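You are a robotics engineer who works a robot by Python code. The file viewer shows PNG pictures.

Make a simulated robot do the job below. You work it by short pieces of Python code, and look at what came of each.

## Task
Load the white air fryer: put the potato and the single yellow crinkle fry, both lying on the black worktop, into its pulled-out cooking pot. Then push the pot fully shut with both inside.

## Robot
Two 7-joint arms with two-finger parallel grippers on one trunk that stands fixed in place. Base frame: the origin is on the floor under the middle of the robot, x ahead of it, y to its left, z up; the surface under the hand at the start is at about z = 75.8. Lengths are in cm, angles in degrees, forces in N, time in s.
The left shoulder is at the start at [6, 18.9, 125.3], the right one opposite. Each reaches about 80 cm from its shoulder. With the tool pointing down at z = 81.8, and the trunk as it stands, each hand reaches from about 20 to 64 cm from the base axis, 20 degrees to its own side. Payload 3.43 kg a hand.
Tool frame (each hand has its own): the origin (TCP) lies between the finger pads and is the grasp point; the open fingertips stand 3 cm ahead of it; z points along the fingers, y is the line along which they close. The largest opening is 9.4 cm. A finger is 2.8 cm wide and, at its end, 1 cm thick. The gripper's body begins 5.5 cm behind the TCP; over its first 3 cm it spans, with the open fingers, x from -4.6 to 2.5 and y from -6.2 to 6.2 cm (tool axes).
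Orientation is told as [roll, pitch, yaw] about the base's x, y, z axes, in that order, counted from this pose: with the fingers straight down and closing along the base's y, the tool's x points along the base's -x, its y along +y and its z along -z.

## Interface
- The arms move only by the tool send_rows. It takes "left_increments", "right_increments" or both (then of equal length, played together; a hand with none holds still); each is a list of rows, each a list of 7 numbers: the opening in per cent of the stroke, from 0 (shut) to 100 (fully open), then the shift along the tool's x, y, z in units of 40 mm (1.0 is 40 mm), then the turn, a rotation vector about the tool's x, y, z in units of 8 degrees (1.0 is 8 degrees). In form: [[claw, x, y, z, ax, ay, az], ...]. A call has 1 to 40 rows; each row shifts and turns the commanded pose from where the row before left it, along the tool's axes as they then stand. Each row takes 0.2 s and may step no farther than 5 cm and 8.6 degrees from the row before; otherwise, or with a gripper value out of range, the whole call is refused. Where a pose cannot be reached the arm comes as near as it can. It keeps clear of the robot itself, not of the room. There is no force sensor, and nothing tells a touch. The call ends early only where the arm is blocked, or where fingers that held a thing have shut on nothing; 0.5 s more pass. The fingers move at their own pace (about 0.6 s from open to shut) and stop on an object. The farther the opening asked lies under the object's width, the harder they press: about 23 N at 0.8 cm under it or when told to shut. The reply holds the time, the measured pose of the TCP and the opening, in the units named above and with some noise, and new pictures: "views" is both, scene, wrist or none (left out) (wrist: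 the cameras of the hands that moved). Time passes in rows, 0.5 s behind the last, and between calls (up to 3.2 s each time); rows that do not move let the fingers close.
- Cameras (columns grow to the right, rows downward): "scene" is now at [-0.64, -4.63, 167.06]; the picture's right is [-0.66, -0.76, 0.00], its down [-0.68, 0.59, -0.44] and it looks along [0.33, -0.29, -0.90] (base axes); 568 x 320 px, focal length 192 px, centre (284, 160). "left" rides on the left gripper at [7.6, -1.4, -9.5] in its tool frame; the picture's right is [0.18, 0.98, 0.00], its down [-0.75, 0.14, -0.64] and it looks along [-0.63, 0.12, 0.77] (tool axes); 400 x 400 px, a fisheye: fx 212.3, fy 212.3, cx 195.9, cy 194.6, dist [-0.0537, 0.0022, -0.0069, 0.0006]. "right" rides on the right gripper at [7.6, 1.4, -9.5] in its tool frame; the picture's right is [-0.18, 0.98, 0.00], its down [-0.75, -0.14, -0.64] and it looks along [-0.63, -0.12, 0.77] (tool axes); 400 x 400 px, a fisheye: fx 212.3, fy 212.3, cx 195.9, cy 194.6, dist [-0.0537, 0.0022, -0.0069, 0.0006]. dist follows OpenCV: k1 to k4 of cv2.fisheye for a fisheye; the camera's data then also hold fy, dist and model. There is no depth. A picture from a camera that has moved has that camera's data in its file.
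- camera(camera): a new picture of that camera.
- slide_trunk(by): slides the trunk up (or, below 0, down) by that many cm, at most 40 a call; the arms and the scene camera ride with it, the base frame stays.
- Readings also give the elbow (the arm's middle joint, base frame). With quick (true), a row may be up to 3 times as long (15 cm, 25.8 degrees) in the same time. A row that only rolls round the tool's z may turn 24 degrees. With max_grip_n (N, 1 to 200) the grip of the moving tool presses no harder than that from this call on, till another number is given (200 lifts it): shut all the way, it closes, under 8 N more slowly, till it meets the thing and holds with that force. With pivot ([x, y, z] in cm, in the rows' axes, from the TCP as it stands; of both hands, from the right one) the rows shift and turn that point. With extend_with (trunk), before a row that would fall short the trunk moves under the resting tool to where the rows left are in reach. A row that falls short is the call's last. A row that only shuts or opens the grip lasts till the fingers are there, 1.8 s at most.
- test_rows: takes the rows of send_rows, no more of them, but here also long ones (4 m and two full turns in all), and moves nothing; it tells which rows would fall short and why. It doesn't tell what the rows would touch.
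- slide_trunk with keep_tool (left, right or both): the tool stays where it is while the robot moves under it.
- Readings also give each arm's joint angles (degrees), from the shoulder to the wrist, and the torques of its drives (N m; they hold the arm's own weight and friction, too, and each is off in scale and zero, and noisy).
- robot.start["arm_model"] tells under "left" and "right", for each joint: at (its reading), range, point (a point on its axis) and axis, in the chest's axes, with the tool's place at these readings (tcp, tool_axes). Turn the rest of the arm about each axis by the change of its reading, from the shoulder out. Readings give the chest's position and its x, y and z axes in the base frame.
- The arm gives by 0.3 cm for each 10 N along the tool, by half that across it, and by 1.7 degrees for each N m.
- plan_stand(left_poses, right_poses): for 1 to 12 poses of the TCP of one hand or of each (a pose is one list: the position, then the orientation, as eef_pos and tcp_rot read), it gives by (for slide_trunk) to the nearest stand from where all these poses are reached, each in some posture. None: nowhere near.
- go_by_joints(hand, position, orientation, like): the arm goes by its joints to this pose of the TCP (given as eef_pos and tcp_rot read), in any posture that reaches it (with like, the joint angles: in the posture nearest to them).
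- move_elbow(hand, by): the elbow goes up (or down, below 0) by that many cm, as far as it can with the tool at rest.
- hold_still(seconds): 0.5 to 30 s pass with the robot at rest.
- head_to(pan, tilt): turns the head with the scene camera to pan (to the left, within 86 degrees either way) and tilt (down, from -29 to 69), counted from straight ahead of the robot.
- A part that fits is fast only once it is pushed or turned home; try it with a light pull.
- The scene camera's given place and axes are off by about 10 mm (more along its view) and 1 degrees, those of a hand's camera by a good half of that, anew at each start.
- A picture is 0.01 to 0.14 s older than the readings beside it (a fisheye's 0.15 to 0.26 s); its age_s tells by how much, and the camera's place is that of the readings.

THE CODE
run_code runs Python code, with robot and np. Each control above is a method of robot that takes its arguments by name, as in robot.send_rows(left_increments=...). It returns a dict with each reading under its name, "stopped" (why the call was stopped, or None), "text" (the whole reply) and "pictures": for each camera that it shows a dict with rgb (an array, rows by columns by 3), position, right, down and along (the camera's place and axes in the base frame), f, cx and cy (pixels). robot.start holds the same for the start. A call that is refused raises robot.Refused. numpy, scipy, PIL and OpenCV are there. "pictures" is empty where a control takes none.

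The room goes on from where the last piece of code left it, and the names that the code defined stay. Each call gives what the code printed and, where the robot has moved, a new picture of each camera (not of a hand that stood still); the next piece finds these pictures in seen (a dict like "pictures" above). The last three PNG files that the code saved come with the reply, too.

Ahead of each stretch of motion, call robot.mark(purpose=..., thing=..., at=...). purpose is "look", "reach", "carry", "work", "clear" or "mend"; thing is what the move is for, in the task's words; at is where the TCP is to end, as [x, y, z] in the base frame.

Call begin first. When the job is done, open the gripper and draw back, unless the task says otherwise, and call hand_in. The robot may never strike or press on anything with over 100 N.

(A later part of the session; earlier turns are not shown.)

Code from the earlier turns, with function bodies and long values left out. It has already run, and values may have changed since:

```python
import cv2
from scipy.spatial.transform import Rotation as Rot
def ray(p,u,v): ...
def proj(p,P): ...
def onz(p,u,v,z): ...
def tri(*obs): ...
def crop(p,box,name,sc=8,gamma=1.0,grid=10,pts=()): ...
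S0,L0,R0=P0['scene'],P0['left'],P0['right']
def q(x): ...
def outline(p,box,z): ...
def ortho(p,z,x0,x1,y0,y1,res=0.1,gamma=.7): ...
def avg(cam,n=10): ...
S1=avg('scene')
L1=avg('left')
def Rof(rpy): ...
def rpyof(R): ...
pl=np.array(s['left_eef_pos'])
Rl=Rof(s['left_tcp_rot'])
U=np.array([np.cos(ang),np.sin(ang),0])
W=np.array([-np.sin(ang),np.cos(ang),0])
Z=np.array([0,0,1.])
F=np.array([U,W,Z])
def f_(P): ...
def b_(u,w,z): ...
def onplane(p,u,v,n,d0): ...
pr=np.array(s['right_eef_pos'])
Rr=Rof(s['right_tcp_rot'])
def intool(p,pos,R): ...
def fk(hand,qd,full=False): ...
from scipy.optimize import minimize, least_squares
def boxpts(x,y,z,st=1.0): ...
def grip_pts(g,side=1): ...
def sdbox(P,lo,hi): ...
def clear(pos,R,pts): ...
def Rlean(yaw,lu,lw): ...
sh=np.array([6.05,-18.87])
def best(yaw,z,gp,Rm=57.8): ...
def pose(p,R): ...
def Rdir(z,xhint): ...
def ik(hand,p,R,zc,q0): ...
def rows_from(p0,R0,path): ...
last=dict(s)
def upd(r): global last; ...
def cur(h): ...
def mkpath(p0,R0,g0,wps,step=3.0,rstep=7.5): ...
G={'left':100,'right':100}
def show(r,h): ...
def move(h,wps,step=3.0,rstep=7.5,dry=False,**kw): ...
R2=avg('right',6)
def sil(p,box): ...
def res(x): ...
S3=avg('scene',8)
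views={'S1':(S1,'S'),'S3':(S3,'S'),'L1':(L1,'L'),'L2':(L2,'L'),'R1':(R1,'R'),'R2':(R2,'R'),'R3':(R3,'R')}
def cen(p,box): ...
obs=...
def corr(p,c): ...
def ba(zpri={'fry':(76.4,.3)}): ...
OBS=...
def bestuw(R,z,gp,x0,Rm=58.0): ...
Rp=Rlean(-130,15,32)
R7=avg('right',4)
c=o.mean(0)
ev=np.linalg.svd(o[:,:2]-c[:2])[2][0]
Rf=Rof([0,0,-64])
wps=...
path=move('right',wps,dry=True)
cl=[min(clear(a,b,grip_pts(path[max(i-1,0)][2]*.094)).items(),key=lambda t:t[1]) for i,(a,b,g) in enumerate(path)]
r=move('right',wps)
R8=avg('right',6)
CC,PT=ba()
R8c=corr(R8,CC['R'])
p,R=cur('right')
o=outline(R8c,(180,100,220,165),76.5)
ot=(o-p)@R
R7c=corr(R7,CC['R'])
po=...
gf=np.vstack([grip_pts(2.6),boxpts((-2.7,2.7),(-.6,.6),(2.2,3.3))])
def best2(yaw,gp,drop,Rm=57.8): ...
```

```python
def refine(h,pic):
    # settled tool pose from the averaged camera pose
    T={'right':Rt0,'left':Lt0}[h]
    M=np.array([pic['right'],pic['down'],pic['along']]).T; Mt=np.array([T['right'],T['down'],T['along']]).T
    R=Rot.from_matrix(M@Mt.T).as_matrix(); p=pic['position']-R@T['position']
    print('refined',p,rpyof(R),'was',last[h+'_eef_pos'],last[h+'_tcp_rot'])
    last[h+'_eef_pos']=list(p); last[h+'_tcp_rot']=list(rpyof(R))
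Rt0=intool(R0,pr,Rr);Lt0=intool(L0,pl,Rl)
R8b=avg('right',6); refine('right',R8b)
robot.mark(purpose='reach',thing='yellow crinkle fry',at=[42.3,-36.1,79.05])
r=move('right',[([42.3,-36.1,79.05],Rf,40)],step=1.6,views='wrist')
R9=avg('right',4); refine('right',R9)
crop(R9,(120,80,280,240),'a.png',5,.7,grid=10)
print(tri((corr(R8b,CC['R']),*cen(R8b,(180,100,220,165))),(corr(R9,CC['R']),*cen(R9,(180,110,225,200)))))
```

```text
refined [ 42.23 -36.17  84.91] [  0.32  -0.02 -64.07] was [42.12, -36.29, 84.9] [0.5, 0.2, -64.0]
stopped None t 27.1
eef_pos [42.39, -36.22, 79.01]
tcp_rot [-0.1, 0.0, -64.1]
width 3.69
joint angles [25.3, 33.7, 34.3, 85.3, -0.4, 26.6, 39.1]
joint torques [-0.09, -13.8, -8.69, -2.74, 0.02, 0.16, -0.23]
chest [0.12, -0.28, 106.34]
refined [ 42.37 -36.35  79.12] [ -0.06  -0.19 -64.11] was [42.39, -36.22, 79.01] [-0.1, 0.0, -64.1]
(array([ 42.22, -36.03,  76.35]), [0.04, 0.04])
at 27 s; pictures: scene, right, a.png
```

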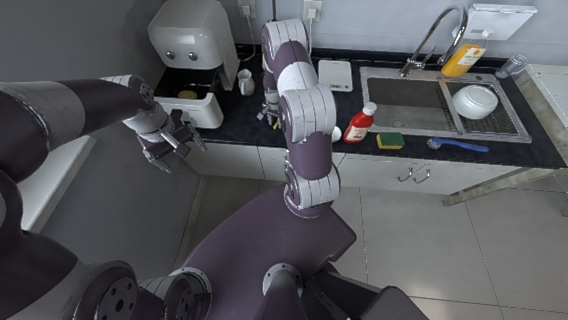

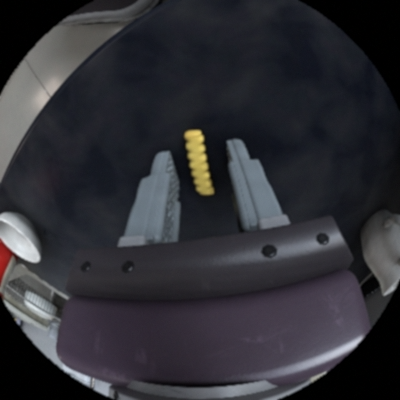

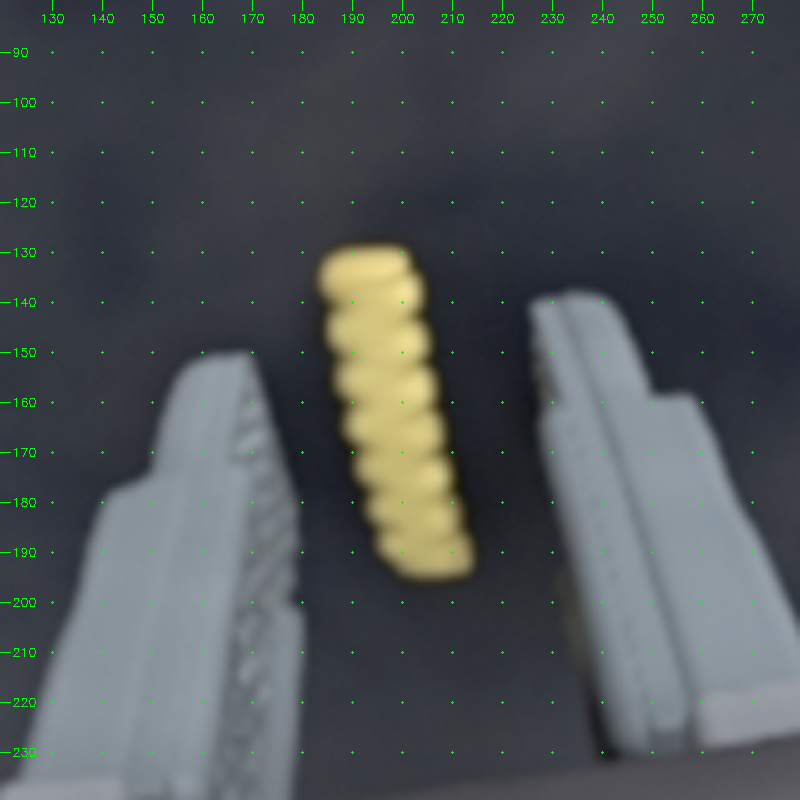

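```python
r=upd(robot.send_rows(right_increments=[[0,0,0,0,0,0,0]],max_grip_n=8)); G['right']=0; show(r,'right')
OBS.pop('pot',None)
def clear(pos,R,pts):
    P=(pts@R.T+pos)@F.T
    out={k:float(sdbox(P,*v).min()) for k,v in OBS.items()}
    # rounded inner corners of the pot
    d=np.abs(P[:,:2]-[62.6,42.3])-(np.array([10.5,10.5])-3.5); sd=np.linalg.norm(np.maximum(d,0),axis=1)+np.minimum(d.max(1),0)-3.5
    ring=np.abs(sd-.4)-.4; dz=P[:,2]-92.5
    out['ring']=float((np.hypot(np.maximum(ring,0),np.maximum(dz,0))+np.minimum(np.maximum(ring,dz),0)).min())
    rad=np.array([3.9,4.8,2.9]);e=P-[62.5,46.1,81.8];k0=np.linalg.norm(e/rad,axis=1);k1=np.linalg.norm(e/rad**2,axis=1)
    out['pot']=float((k0*(k0-1)/k1).min())
    return out
gf=np.vstack([grip_pts(2.4),boxpts((-2.7,2.7),(-.6,.6),(2.2,3.25))])
def best2(yaw,gp,drop,Rm=58.0):
    def PR(x):
        R=Rlean(yaw,x[2],x[3]); return b_(x[0],x[1],79+drop-(gp@R.T)[:,2].min()),R
    def cons(x):
        p,R=PR(x)
        return np.array([(v-.5 if k=='pot' else v-x[4]) for k,v in clear(p,R,gp).items()]+[Rm-np.linalg.norm((p-20.5*R[:,2])[:2]-sh)])
    rs=[minimize(lambda x:-x[4]+1e-4*(x[2]**2+x[3]**2),x0,bounds=[(54,71),(33,50),(-10,45),(-10,45),(-5,5)],constraints=dict(type='ineq',fun=cons),method='SLSQP',options=dict(maxiter=100,eps=1e-2)) for x0 in ([65,38,25,12,0],[62,37,18,10,0],[68,39,35,15,0])]
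    rs=[r for r in rs if cons(r.x).min()>-.05]
    if not rs: return None
    x=max(rs,key=lambda r:r.x[4]).x
    return x,round(PR(x)[0][2],2),{k:round(v,1) for k,v in clear(*PR(x),gp).items()}
for drop in (.5,1.5):
  for yaw in (-150,-135,-120,-105,-90): print(drop,yaw,best2(yaw,gf,drop))
```

```text
stopped None t 29.3
eef_pos [42.42, -36.22, 79.03]
tcp_rot [-0.2, 0.1, -63.9]
width 0.97
joint angles [25.3, 33.8, 34.1, 85.2, -0.2, 27.0, 38.9]
joint torques [-0.38, -14.19, -9.03, -2.76, 0.03, 0.22, -0.2]
chest [0.13, -0.28, 106.34]
0.5 -150 (array([63.61, 38.7 , 32.51,  4.29,  0.93]), np.float64(83.41), {'front': 0.9, 'frontR': 1.9, 'right': 0.9, 'left': 4.7, 'body': 3.5, 'k1': 4.7, 'k2': 4.3, 'ring': 1.0, 'pot': 0.5})
0.5 -135 (array([67.88, 40.5 , 41.28, 17.65,  1.35]), np.float64(83.43), {'front': 1.4, 'frontR': 1.4, 'right': 1.4, 'left': 4.3, 'body': 1.4, 'k1': 3.3, 'k2': 4.3, 'ring': 1.5, 'pot': 0.5})
0.5 -120 (array([66.29, 40.07, 37.74, 13.08,  1.14]), np.float64(83.23), {'front': 1.1, 'frontR': 1.9, 'right': 1.1, 'left': 3.7, 'body': 2.0, 'k1': 3.6, 'k2': 6.2, 'ring': 1.2, 'pot': 0.5})
0.5 -105 (array([64.62, 38.47, 25.23, 12.07, -0.36]), np.float64(83.24), {'front': 2.3, 'frontR': 1.9, 'right': -0.4, 'left': 5.5, 'body': 1.7, 'k1': 2.6, 'k2': 6.8, 'ring': -0.4, 'pot': 0.5})
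0.5 -90 (array([67.55, 39.02, 35.11, 15.06, -0.35]), np.float64(83.45), {'front': 2.0, 'frontR': 1.6, 'right': -0.4, 'left': 6.0, 'body': 0.4, 'k1': 2.1, 'k2': 6.6, 'ring': -0.3, 'pot': 2.2})
1.5 -150 (array([64.34, 39.05, 35.9 ,  4.99,  1.27]), np.float64(84.43), {'front': 1.3, 'frontR': 2.3, 'right': 1.3, 'left': 4.5, 'body': 2.7, 'k1': 4.1, 'k2': 3.7, 'ring': 1.4, 'pot': 0.5})
1.5 -135 (array([64.84, 39.44, 35.61,  7.96,  1.74]), np.float64(84.35), {'front': 1.7, 'frontR': 1.9, 'right': 1.7, 'left': 4.1, 'body': 2.7, 'k1': 4.2, 'k2': 5.6, 'ring': 1.8, 'pot': 0.5})
1.5 -120 (array([65.79, 40.04, 37.94, 11.32,  1.35]), np.float64(84.23), {'front': 1.4, 'frontR': 2.8, 'right': 1.4, 'left': 3.5, 'body': 1.8, 'k1': 3.4, 'k2': 5.8, 'ring': 1.5, 'pot': 0.5})
1.5 -105 (array([62.96, 37.36, 26.61, 10.56, -0.38]), np.float64(84.28), {'front': 0.9, 'frontR': -0.2, 'right': -0.4, 'left': 6.4, 'body': 2.9, 'k1': 3.7, 'k2': 8.1, 'ring': -0.4, 'pot': 0.9})
1.5 -90 (array([67.22, 39.84, 43.45, 11.27,  1.  ]), np.float64(84.47), {'front': 1.0, 'frontR': 2.3, 'right': 1.0, 'left': 4.5, 'body': 1.0, 'k1': 3.1, 'k2': 6.2, 'ring': 1.1, 'pot': 1.9})
at 29 s; pictures: scene, right
```

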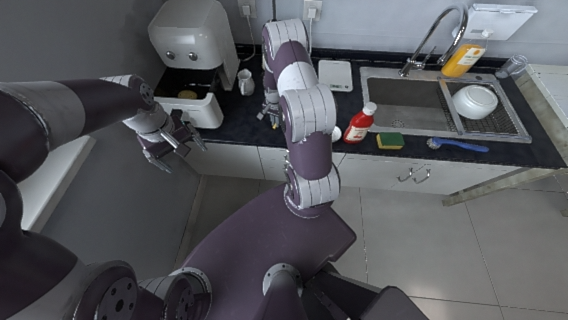

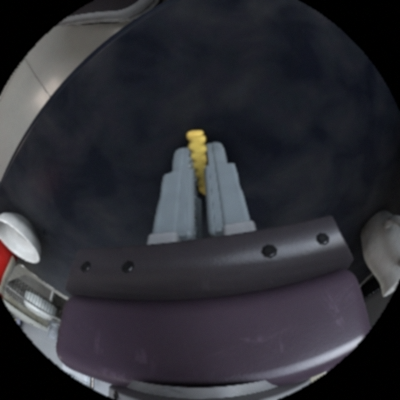

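```python
Rq=Rlean(-135,35.5,9); Pq=b_(65,39.4,84.0)
p,R=cur('right')
wps=[(p+[0.3,0.3,7],Rf,0),([49,-29,97],Rlean(-95,15,4),0),(b_(55.5,28,100),Rlean(-122,28,8),0),(b_(57.5,38.5,98),Rq,0)]
path=move('right',wps,dry=True)
cl=[min(clear(a,b,gf).items(),key=lambda t:t[1]) for a,b,_ in path];print([(k,round(v,1)) for k,v in cl])
assert min(v for k,v in cl)>2
robot.mark(purpose='carry',thing='yellow crinkle fry',at=[float(v) for v in Pq])
r=move('right',wps)
R10=avg('right',8); refine('right',R10)
crop(R10,(0,0,400,300),'a.png',3.5,.5,grid=20)
```

```text
18 every row is in reach
[('front', 17.8), ('front', 17.8), ('front', 17.6), ('front', 16.9), ('front', 15.7), ('front', 14.4), ('front', 13.5), ('frontR', 12.5), ('frontR', 10.2), ('frontR', 7.7), ('frontR', 5.5), ('frontR', 3.9), ('frontR', 3.4), ('frontR', 3.3), ('frontR', 3.0), ('right', 3.5), ('right', 4.2), ('front', 4.6)]
stopped None t 33.5
eef_pos [67.58, -13.76, 98.08]
tcp_rot [36.0, 7.0, -132.8]
width 0.96
joint angles [-13.1, 41.9, 20.7, 51.0, -37.2, 45.6, 169.9]
joint torques [0.2, -17.85, -11.13, -4.79, -0.59, -0.24, -0.22]
chest [0.1, 0.13, 106.19]
refined [ 67.49 -13.77  98.07] [  35.94    6.94 -132.92] was [67.58, -13.76, 98.08] [36.0, 7.0, -132.8]
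at 34 s; pictures: scene, right, a.png
```

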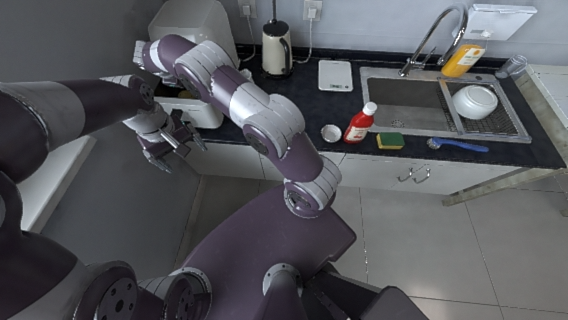

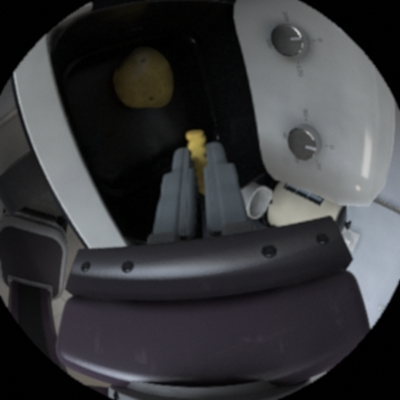

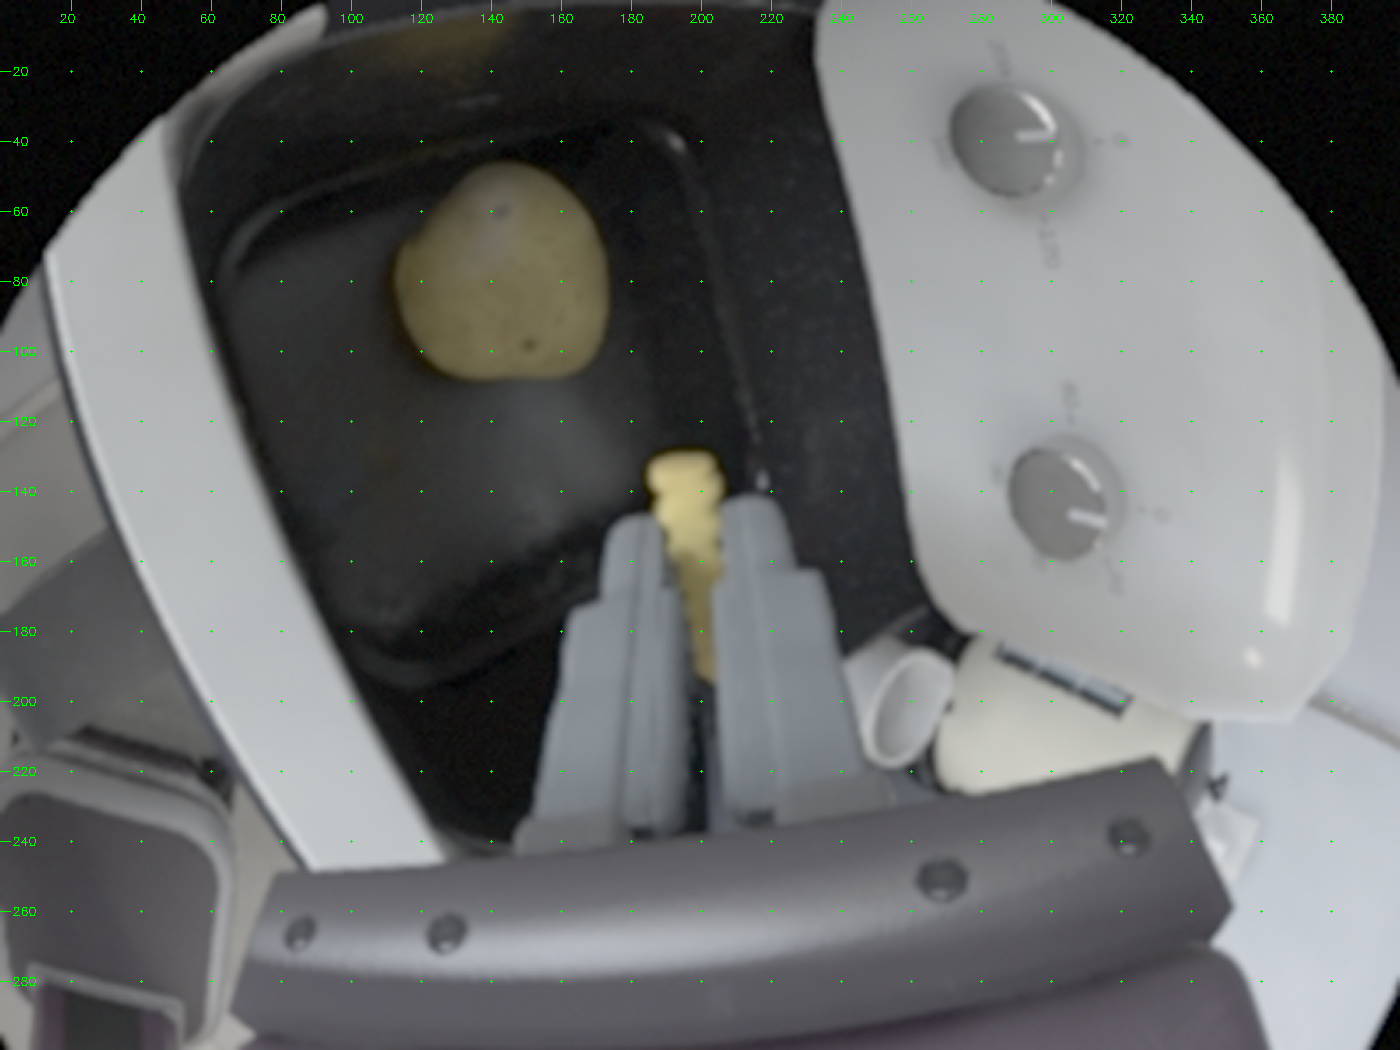

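```python
Rc=corr(R10,CC['R'])
print('cam',f_(Rc['position']))
print('potato',np.array([f_(onz(Rc,*uv,81.8))[:2] for uv in [(145,46),(173,80),(165,105),(145,108),(125,104),(112,80)]]))
print('eye',f_(tri((Rc,143,60),(R7c,203,128))[0]),f_(tri((Rc,151,98),(R7c,202.5,207.5))[0]))
print('right rim',[f_(onz(Rc,*uv,92.4))[:2] for uv in [(242,186),(264,174),(145,244)]])
print('front',[f_(onz(Rc,*uv,92.8))[:2] for uv in [(52,70),(80,150),(125,240)]])
print('body',[f_(onz(Rc,*uv,92.8))[:2] for uv in [(240,50),(253,110),(259,150)]])
print('floor',[f_(onz(Rc,*uv,79.5))[:2] for uv in [(130,193),(160,178),(210,105),(120,46)]])
wps=[(b_(61.2,39.2,91),Rq,0),(Pq,Rq,0)]
path=move('right',wps,step=2,dry=True)
cl=[min(clear(a,b,gf).items(),key=lambda t:t[1]) for a,b,_ in path];print([(k,round(v,1)) for k,v in cl],clear(Pq,Rq,gf))
qq=np.array(last['right_joint angles'])
for a,b,_ in path[::2]+path[-1:]: qq,e=ik('right',a,b,106.2,qq);print(qq,e)
```

```text
cam [ 52.11  44.81 107.33]
potato [[63.47 50.81]
 [66.09 45.03]
 [63.99 41.96]
 [61.23 42.46]
 [58.9  43.86]
 [58.2  47.41]]
eye [63.21 48.74 80.51] [61.27 43.45 84.96]
right rim [array([65.36, 32.46]), array([69.23, 32.17]), array([53.37, 32.62])]
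front [array([51.77, 48.81]), array([51.95, 42.59]), array([51.98, 34.4 ])]
body [array([68.03, 46.84]), array([68.17, 40.34]), array([68.28, 35.77])]
floor [array([55.87, 31.65]), array([60.98, 31.55]), array([72.78, 39.53]), array([61.01, 52.29])]
11 every row is in reach
[('front', 4.2), ('front', 4.1), ('front', 3.2), ('front', 1.8), ('front', 1.4), ('front', 1.3), ('front', 1.1), ('pot', 0.9), ('pot', 0.4), ('pot', 0.5), ('pot', 0.4)] {'front': 1.5784961491994085, 'frontR': 1.793715442050101, 'right': 1.5334312728528445, 'left': 4.271113744914807, 'body': 2.677488195224222, 'k1': 4.193604010132892, 'k2': 5.607568044285207, 'ring': 1.633431272852846, 'pot': 0.3983809459854419}
[-12.71  43.42  20.31  50.04 -36.86  45.5  169.4 ] 0.0
[-11.44  48.52  19.4   46.82 -36.79  43.99 168.71] 0.0
[-10.02  54.95  17.71  42.69 -36.41  42.68 167.5 ] 0.0
[ -8.68  62.26  15.14  37.94 -35.82  41.97 165.96] 0.0
[ -7.37  71.01  11.03  32.3  -34.66  42.09 163.66] 0.0
[ -6.66  76.94   7.61  28.53 -33.58  42.77 161.81] 0.0
[ -6.66  76.94   7.6   28.53 -33.58  42.77 161.81] 0.0
at 34 s; pictures: scene
```

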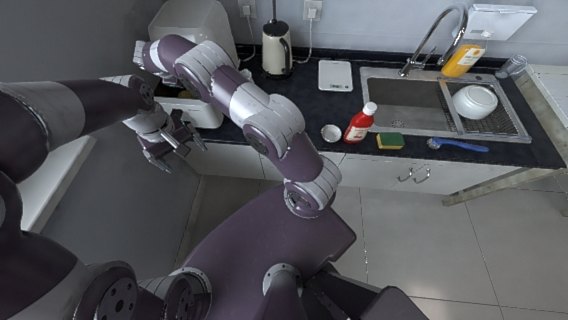

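```python
Pq=b_(65.2,39.6,84.0)
wps=[(b_(62.2,39.2,91.3),Rq,0),(Pq,Rq,0)]
path=move('right',wps,step=2,dry=True)
cl=[min([t for t in clear(a,b,gf).items() if t[0]!='pot'],key=lambda t:t[1]) for a,b,_ in path];print([(k,round(v,1)) for k,v in cl])
assert min(v for k,v in cl)>1.3
robot.mark(purpose='carry',thing='yellow crinkle fry',at=[float(v) for v in Pq])
r=move('right',wps,step=2)
R11=avg('right',5); refine('right',R11); print(f_(cur('right')[0]))
crop(R11,(0,0,400,300),'a.png',3,.5,grid=20)
crop(avg('scene',4),(135,0,265,150),'b.png',6,.5)
```

```text
11 every row is in reach
[('front', 4.4), ('front', 4.5), ('front', 3.5), ('front', 2.6), ('front', 2.4), ('right', 2.2), ('front', 2.0), ('front', 1.7), ('frontR', 1.7), ('right', 1.7), ('front', 1.6)]
stopped None t 36.2
eef_pos [73.97, -18.79, 83.87]
tcp_rot [35.5, 7.1, -132.5]
width 0.96
joint angles [-6.6, 78.4, 7.0, 26.1, -32.7, 43.8, 160.4]
joint torques [0.01, -20.06, -11.79, -4.86, -0.54, -0.29, -0.16]
chest [0.15, 0.12, 106.19]
refined [ 74.09 -18.86  83.99] [  35.47    7.04 -132.62] was [73.97, -18.79, 83.87] [35.5, 7.1, -132.5]
[65.38 39.63 83.99]
at 36 s; pictures: scene, right, a.png, b.png
```

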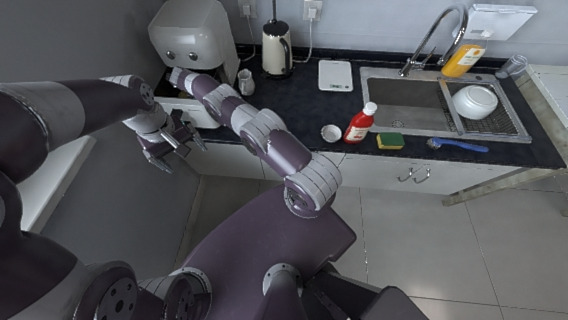

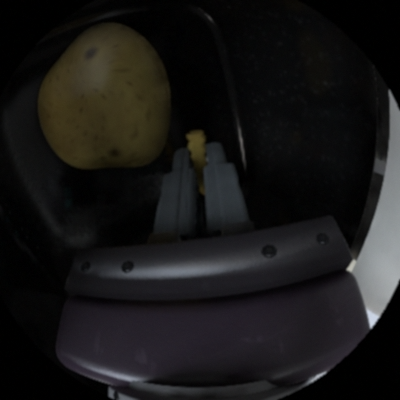

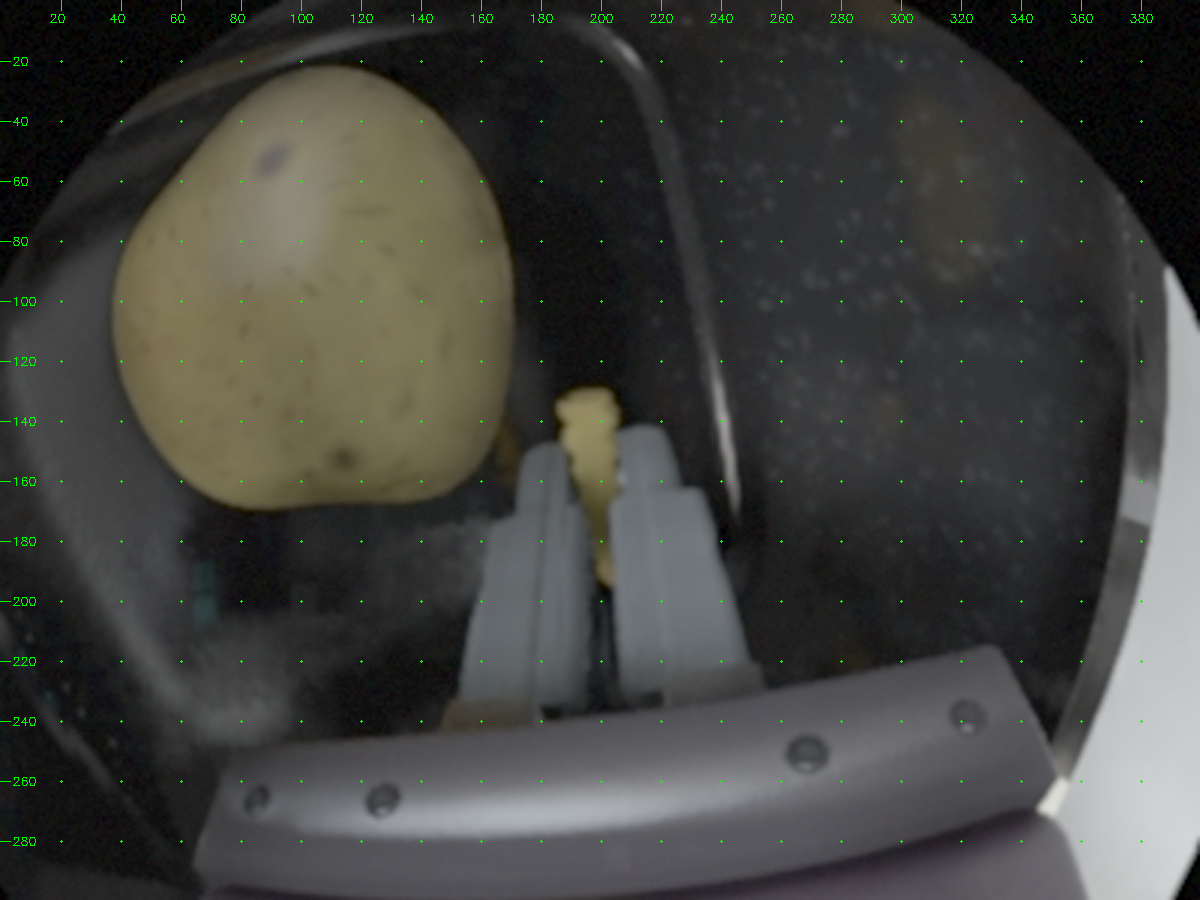

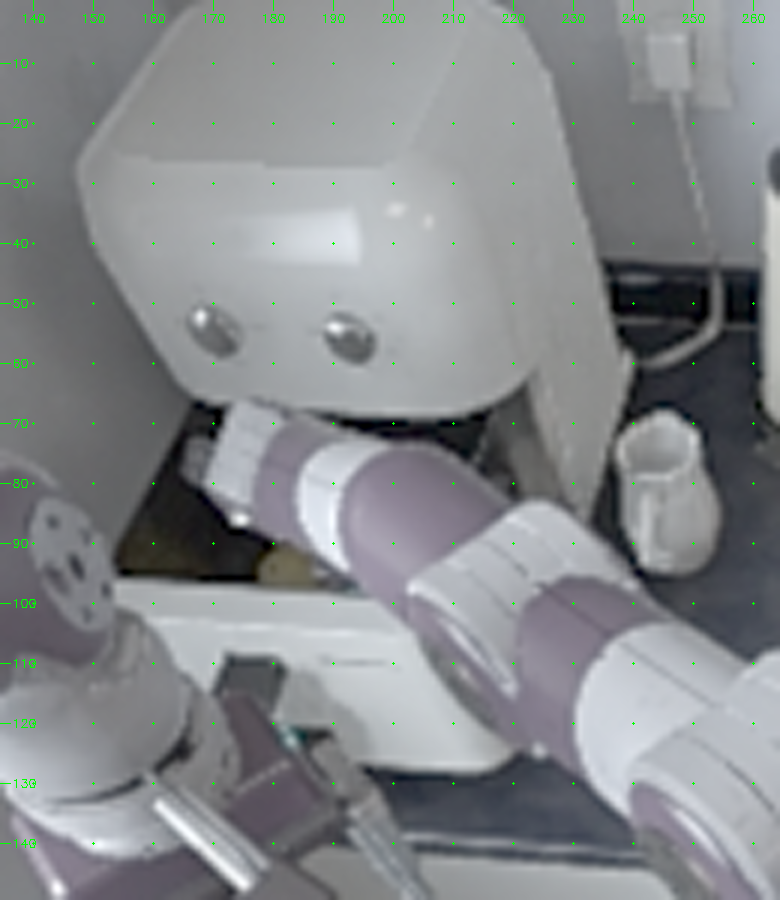

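```python
robot.mark(purpose='clear',thing='yellow crinkle fry',at=[44,-34,101])
r=upd(robot.send_rows(right_increments=[[28,0,0,0,0,0,0]])); G['right']=28; show(r,'right')
R12=avg('right',5); refine('right',R12)
crop(R12,(0,0,400,300),'a.png',3,.5,grid=20)
```

```text
stopped None t 36.8
eef_pos [74.2, -18.78, 83.91]
tcp_rot [35.5, 7.1, -132.5]
width 2.64
joint angles [-6.6, 78.6, 6.8, 26.0, -32.6, 43.9, 160.2]
joint torques [0.11, -20.58, -11.46, -4.81, -0.46, -0.3, -0.16]
chest [0.14, 0.12, 106.19]
refined [ 73.96 -18.97  84.01] [  35.42    7.01 -132.61] was [74.2, -18.78, 83.91] [35.5, 7.1, -132.5]
at 37 s; pictures: scene, right, a.png
```

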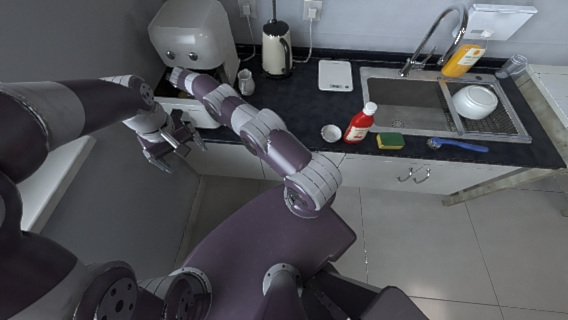

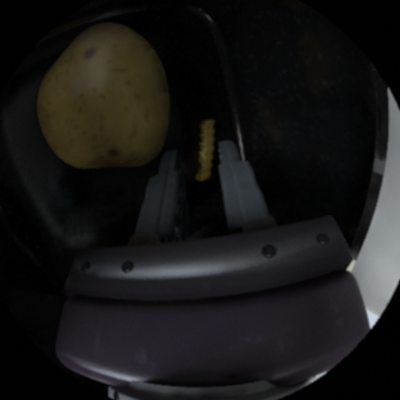

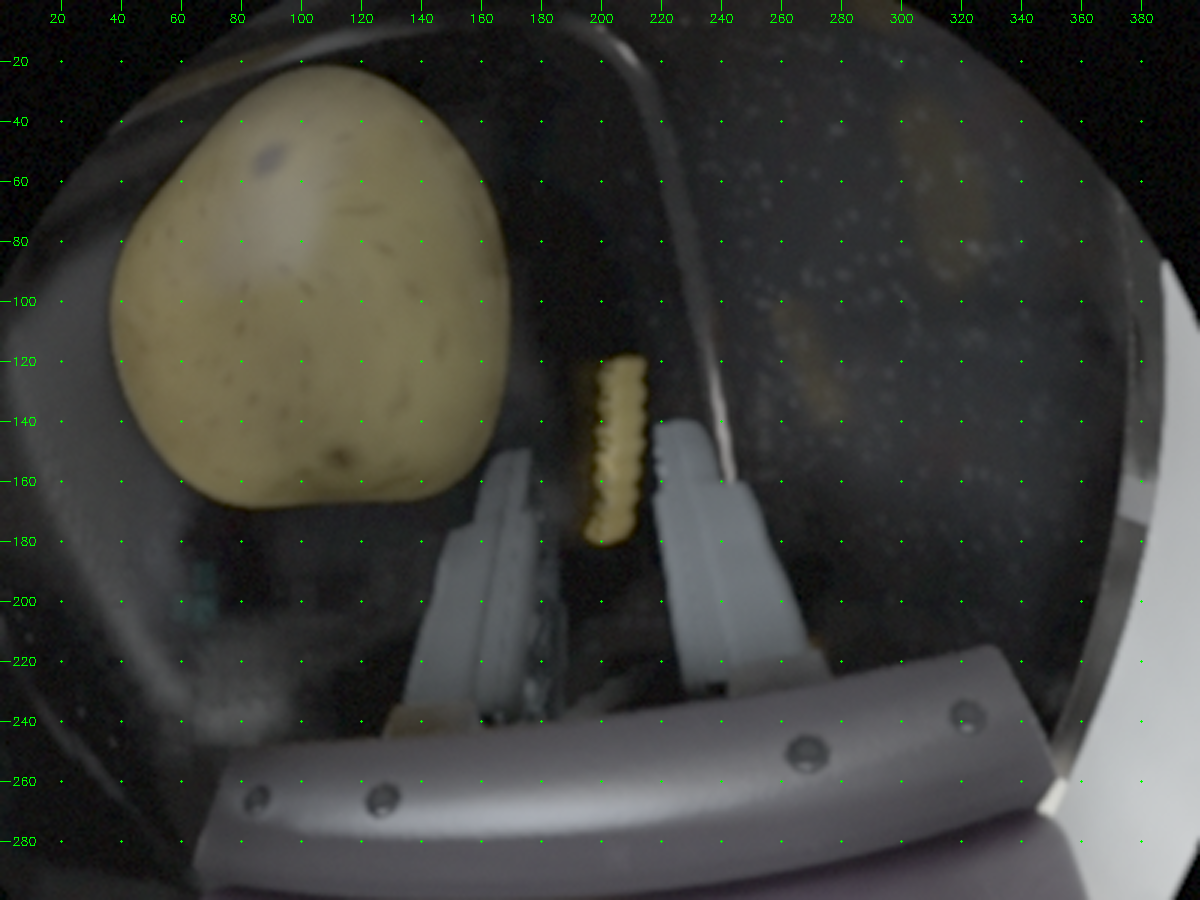

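```python
R2c=corr(R2,CC['R'])
print('handle',[f_(onplane(R2c,*uv,W,40.7)) for uv in [(363,214),(369,223),(372,232),(368,243),(356,257)]])
print('handleL',[f_(onplane(corr(L1,CC['L']),*uv,W,40.7)) for uv in [(146.7,191.5),(162,180),(166,177),(168,167),(151,175)]])
Rpush=Rdir(U*np.cos(.35)-Z*np.sin(.35),-Z)
Ppre=b_(35.5,42.4,86)
wr=[(b_(62.2,39.2,91.3),Rq,28),(b_(58,37.5,98),Rq,28),(b_(55,27,100.5),Rlean(-120,28,8),28),([44,-34,101],Rlean(-90,8,2),100)]
pathR=mkpath(*cur('right'),G['right'],wr,step=2.8)
cl=[min([t for t in clear(a,b,grip_pts(g*.094)).items() if t[0]!='pot'],key=lambda t:t[1]) for a,b,g in pathR];print([(k,round(v,1)) for k,v in cl])
L3=avg('left',5); refine('left',L3)
pathL=mkpath(*cur('left'),100,[(b_(30,38,90),Rdir(U*np.cos(.65)-Z*np.sin(.65),-Z),20),(Ppre,Rpush,0)])
print(len(pathR),len(pathL))
n=max(len(pathR),len(pathL)+7)
pathL=[(*cur('left'),100)]*(n-len(pathL))+pathL; pathR=pathR+[pathR[-1]]*(n-len(pathR))
rowsR=rows_from(*cur('right'),pathR); rowsL=rows_from(*cur('left'),pathL)
t=robot.test_rows(left_increments=rowsL,right_increments=rowsR)['text'];print(t)
qq=np.array(last['left_joint angles'])
for a,b,_ in pathL[7::2]+[(b_(u,42.4,86),Rpush,0) for u in (40,50,59.5)]:
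    qq,e=ik('left',a,b,106.2,qq); J=fk('left',qq,True)[2]+[0.18,0,106.2]; print(qq,e,f_(J[3]),f_(J[5]))
# window sill
print('sill',[f_(tri((corr(S1,CC['S']),*a),(corr(S3,CC['S']),*b))[0]) for a,b in [((132.5,162.5),(92,139))]])
```

```text
handle [array([42.54, 40.7 , 83.13]), array([42.44, 40.7 , 85.75]), array([42.84, 40.7 , 87.81]), array([44.67, 40.7 , 89.11]), array([48.19, 40.7 , 89.85])]
handleL [array([48.62, 40.7 , 89.38]), array([43.55, 40.7 , 88.3 ]), array([42.28, 40.7 , 88.01]), array([42.24, 40.7 , 83.39]), array([48.75, 40.7 , 81.78])]
[('right', 1.7), ('frontR', 1.7), ('front', 2.0), ('front', 2.4), ('front', 3.0), ('k1', 4.2), ('right', 4.7), ('frontR', 3.3), ('frontR', 3.0), ('frontR', 3.6), ('frontR', 3.9), ('frontR', 5.3), ('frontR', 7.6), ('frontR', 9.3), ('frontR', 11.1), ('frontR', 13.0), ('frontR', 15.0), ('frontR', 16.6), ('frontR', 17.3)]
refined [ 35.11   0.92 102.25] [ 0.05  0.28 -0.15] was [35.03, 1.14, 102.4] [0.2, 0.2, 0.0]
19 14
every row is in reach
[-31.18  11.4    2.16 114.95  -0.23  49.82  29.6 ] 0.0 [  0.58  20.14 136.42] [ 23.2   25.92 122.32]
[-27.71   7.39   5.89 122.34  -0.    32.62  18.15] 0.0 [ -0.7   20.38 136.64] [ 19.69  26.92 119.75]
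[-21.95   2.96  17.28 123.72  17.09  13.76 -12.57] 0.0 [ -0.57  21.43 135.79] [ 16.62  28.92 115.98]
[-14.87 -18.    60.88  99.25  66.7   13.37 -75.9 ] 0.0 [ -2.07  21.91 130.61] [ 14.59  31.76 111.4 ]
[  -7.79  -18.     78.1    84.7   101.17   24.11 -124.03] 0.0 [ -0.96  24.08 126.25] [ 13.65  35.35 106.16]
[  -2.67   -8.23   88.96   66.49  111.18   37.64 -142.94] 0.0 [  0.91  27.1  121.09] [ 13.81  39.03 100.24]
[  -1.3    10.74   89.01   49.54  120.27   48.34 -151.53] 0.0 [  3.6   30.17 115.75] [15.67 41.88 94.27]
[  -5.84   23.46   81.63   40.37  123.75   46.13 -149.87] 0.0 [  6.66  30.85 113.34] [20.69 42.46 93.04]
[ -13.64   45.08   60.87   29.27  123.16   36.31 -141.1 ] 0.0 [ 12.39  31.11 109.78] [30.69 42.46 93.04]
[ -18.84   75.76   22.68   23.56  109.98   26.64 -121.93] 0.0 [ 18.03  31.34 104.41] [40.19 42.46 93.04]
sill [array([30.79, 63.66, 93.07])]
at 37 s; pictures: scene
```

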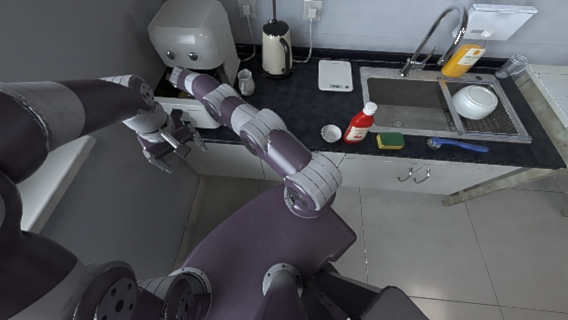

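```python
Ppre=b_(35.5,42.4,86.4)
q0=np.array(last['left_joint angles']); q1,e=ik('left',Ppre,Rpush,106.2,np.array([-3,46,27,97,-45,-64,6.])); print(q1,e)
pL,RL=cur('left'); off0=pL-fk('left',q0)[0]; off1=Ppre-fk('left',q1)[0]
wl=[]
for t in (.2,.4,.6,.8):
    a,b=fk('left',q0+(q1-q0)*t); wl.append((a+off0*(1-t)+off1*t,Rot.from_matrix(b).as_matrix(),max(0,100-125*t))); print(f_(wl[-1][0]),rpyof(b))
wl.append((Ppre,Rpush,0))
pathL=mkpath(pL,RL,100,wl)
n=max(len(pathR),len(pathL)+6)
pathL=[(pL,RL,100)]*(n-len(pathL))+pathL; pathR=pathR+[pathR[-1]]*(n-len(pathR))
rowsR=rows_from(*cur('right'),pathR); rowsL=rows_from(pL,RL,pathL)
t=robot.test_rows(left_increments=rowsL,right_increments=rowsR)['text'];print(n,t)
umax=max(((grip_pts(9.4,-1)@b.T+a)@U).max() for a,b,g in pathL); print('umax',umax)
assert 'every row is in reach' in t and umax<40
robot.mark(purpose='reach',thing='cooking pot handle',at=[float(v) for v in Ppre])
r=upd(robot.send_rows(left_increments=rowsL,right_increments=rowsR)); G.update(left=0,right=100); show(r,'left'); show(r,'right')
L4=avg('left',5); refine('left',L4); print(f_(cur('left')[0])); S7=avg('scene',6)
crop(L4,(0,0,400,300),'a.png',3,.6,grid=20)
crop(S7,(125,0,265,170),'b.png',6,.5)
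```

```text
[ -1.23  44.61  26.53  98.49 -47.57 -62.65   8.14] 0.0
[29.41 33.27 97.52] [ -0.46 -15.72  -6.26]
[33.45 39.15 93.6 ] [  0.23 -29.7  -15.67]
[35.99 42.56 90.27] [  1.27 -42.53 -26.9 ]
[36.76 43.44 87.7 ] [  1.66 -55.47 -37.84]
21 every row is in reach
umax 41.033484886125684
Traceback (most recent call last):
  File "code33", line 15, in <module>
    assert 'every row is in reach' in t and umax<40
           ^^^^^^^^^^^^^^^^^^^^^^^^^^^^^^^^^^^^^^^^
AssertionError
at 37 s; pictures: scene
```

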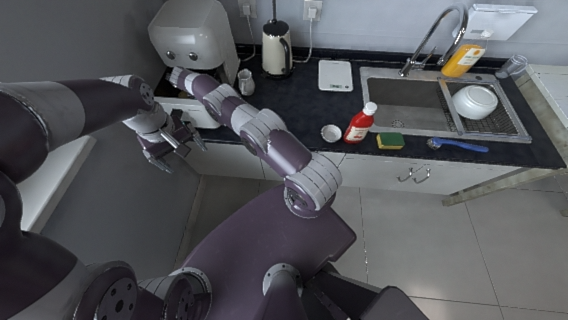

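```python
umax=max(((grip_pts(pathL[max(i-2,0)][2]*.094,-1)@b.T+a)@U).max() for i,(a,b,g) in enumerate(pathL)); print('umax',umax)
assert umax<40.6
robot.mark(purpose='reach',thing='cooking pot handle',at=[float(v) for v in Ppre])
r=upd(robot.send_rows(left_increments=rowsL,right_increments=rowsR)); G.update(left=0,right=100); show(r,'left'); show(r,'right')
L4=avg('left',5); refine('left',L4); print(f_(cur('left')[0])); S7=avg('scene',6)
crop(L4,(0,0,400,300),'a.png',3,.6,grid=20)
crop(S7,(125,0,265,170),'b.png',6,.5)
```

```text
umax 40.32289214411708
stopped None t 42.2
eef_pos [55.08, 4.48, 86.6]
tcp_rot [0.5, -70.1, -45.9]
width 0.01
joint angles [-0.9, 44.1, 26.2, 99.6, -47.5, -63.0, 7.7]
joint torques [-0.42, -15.39, -7.16, -2.5, 0.15, -1.64, 0.15]
chest [0.11, 0.1, 106.19]
stopped None t 42.2
eef_pos [44.16, -33.89, 100.95]
tcp_rot [7.2, -4.1, -90.3]
width 9.4
joint angles [20.9, 6.5, 26.7, 90.5, -1.7, 48.0, 70.2]
joint torques [-0.35, -10.78, -9.48, -4.57, 0.01, -0.03, -0.2]
chest [0.11, 0.1, 106.19]
refined [55.07  4.45 86.75] [  1.13 -69.74 -46.43] was [55.08, 4.48, 86.6] [0.5, -70.1, -45.9]
[35.43 42.4  86.75]
at 42 s; pictures: scene, right, left, a.png, b.png
```

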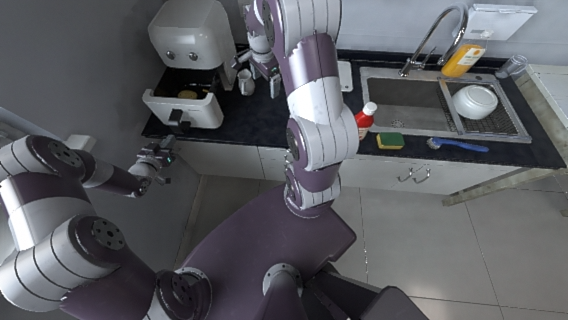

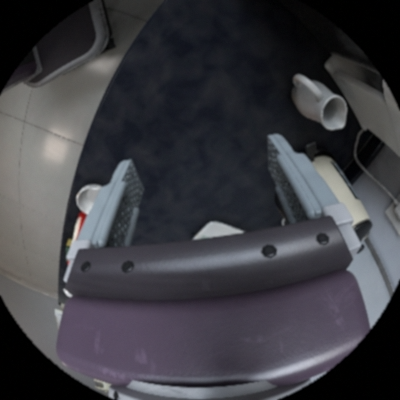

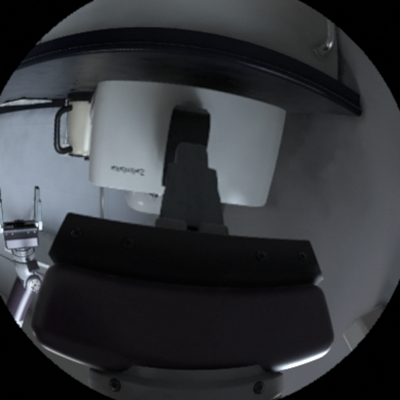

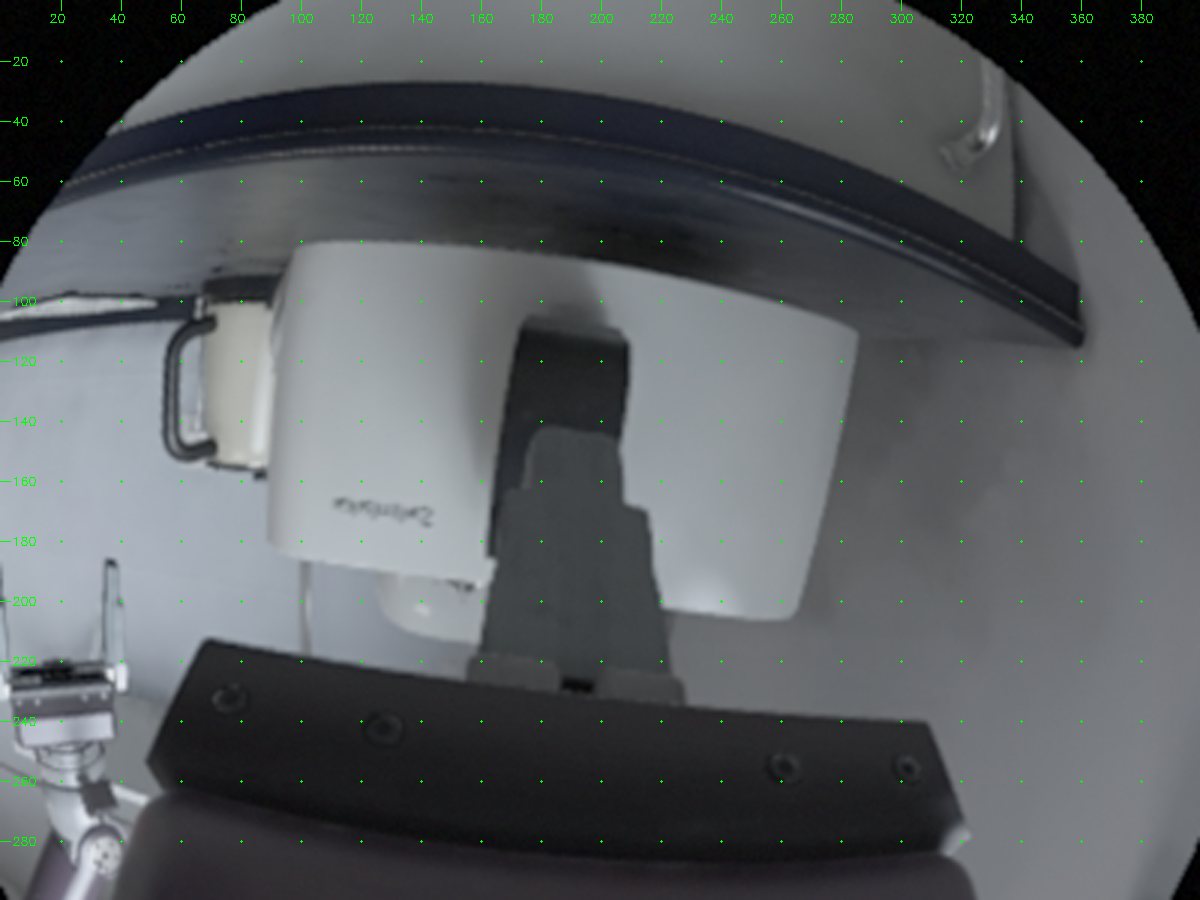

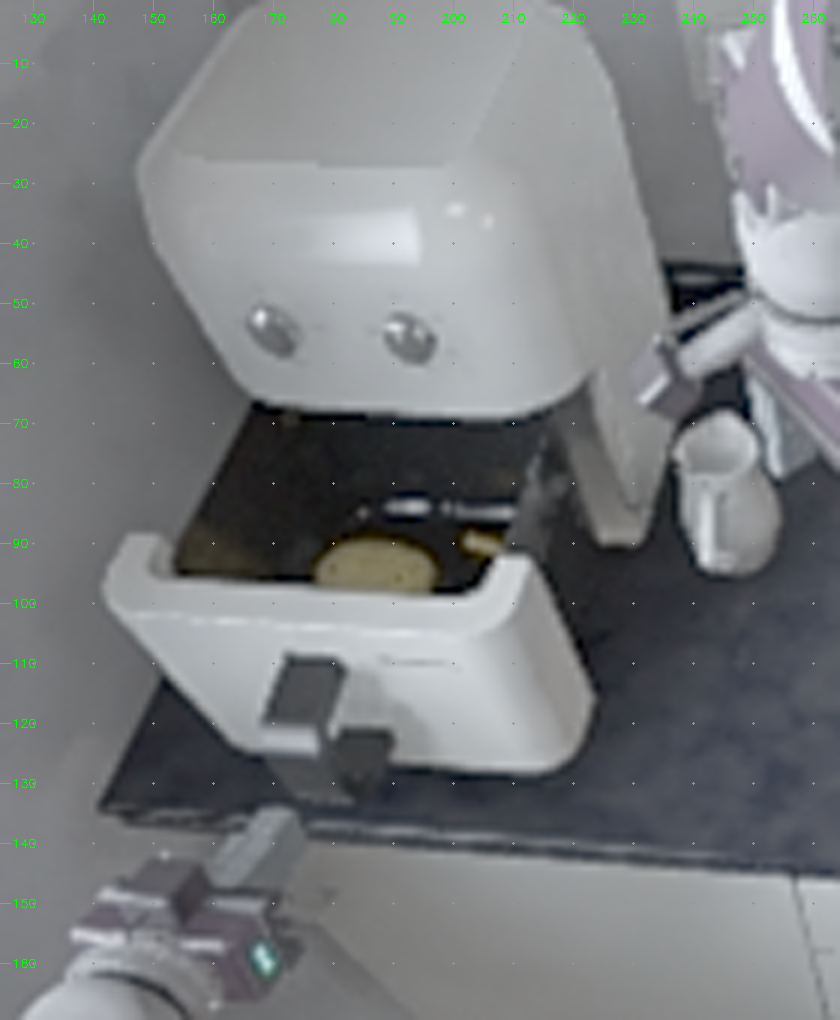

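```python
L4c=corr(L4,CC['L'])
print([f_(onplane(L4c,*uv,U,42.3)) for uv in [(168,135),(209,128),(163,180)]])
robot.mark(purpose='work',thing='cooking pot',at=[float(v) for v in b_(58.4,42.4,85.4)])
r=move('left',[(b_(38.3,42.4,85.4),Rpush,0),(b_(56.5,42.4,85.4),Rpush,0)],step=1.2)
L5=avg('left',5); refine('left',L5); print(f_(cur('left')[0])); S8=avg('scene',6); R13=avg('right',5)
crop(L5,(0,0,400,300),'a.png',2.5,.6,grid=20)
crop(S8,(135,0,265,130),'b.png',8,.5)
crop(R13,(280,20,400,160),'c.png',6,.5)
```

```text
[array([42.3 , 40.43, 84.47]), array([42.3 , 43.92, 83.29]), array([42.3 , 40.54, 88.66])]
stopped None t 47.1
eef_pos [69.97, -10.47, 85.37]
tcp_rot [-0.7, -70.4, -44.7]
width 0.01
joint angles [-17.2, 74.4, 5.7, 57.2, -49.4, -36.1, 33.3]
joint torques [-0.13, -21.31, -10.12, -5.4, 0.43, -1.56, 0.22]
chest [0.18, -0.06, 106.31]
refined [ 69.69 -10.66  85.41] [ -0.45 -70.28 -45.05] was [69.97, -10.47, 85.37] [-0.7, -70.4, -44.7]
[56.45 42.24 85.41]
at 47 s; pictures: scene, left, a.png, b.png, c.png
```

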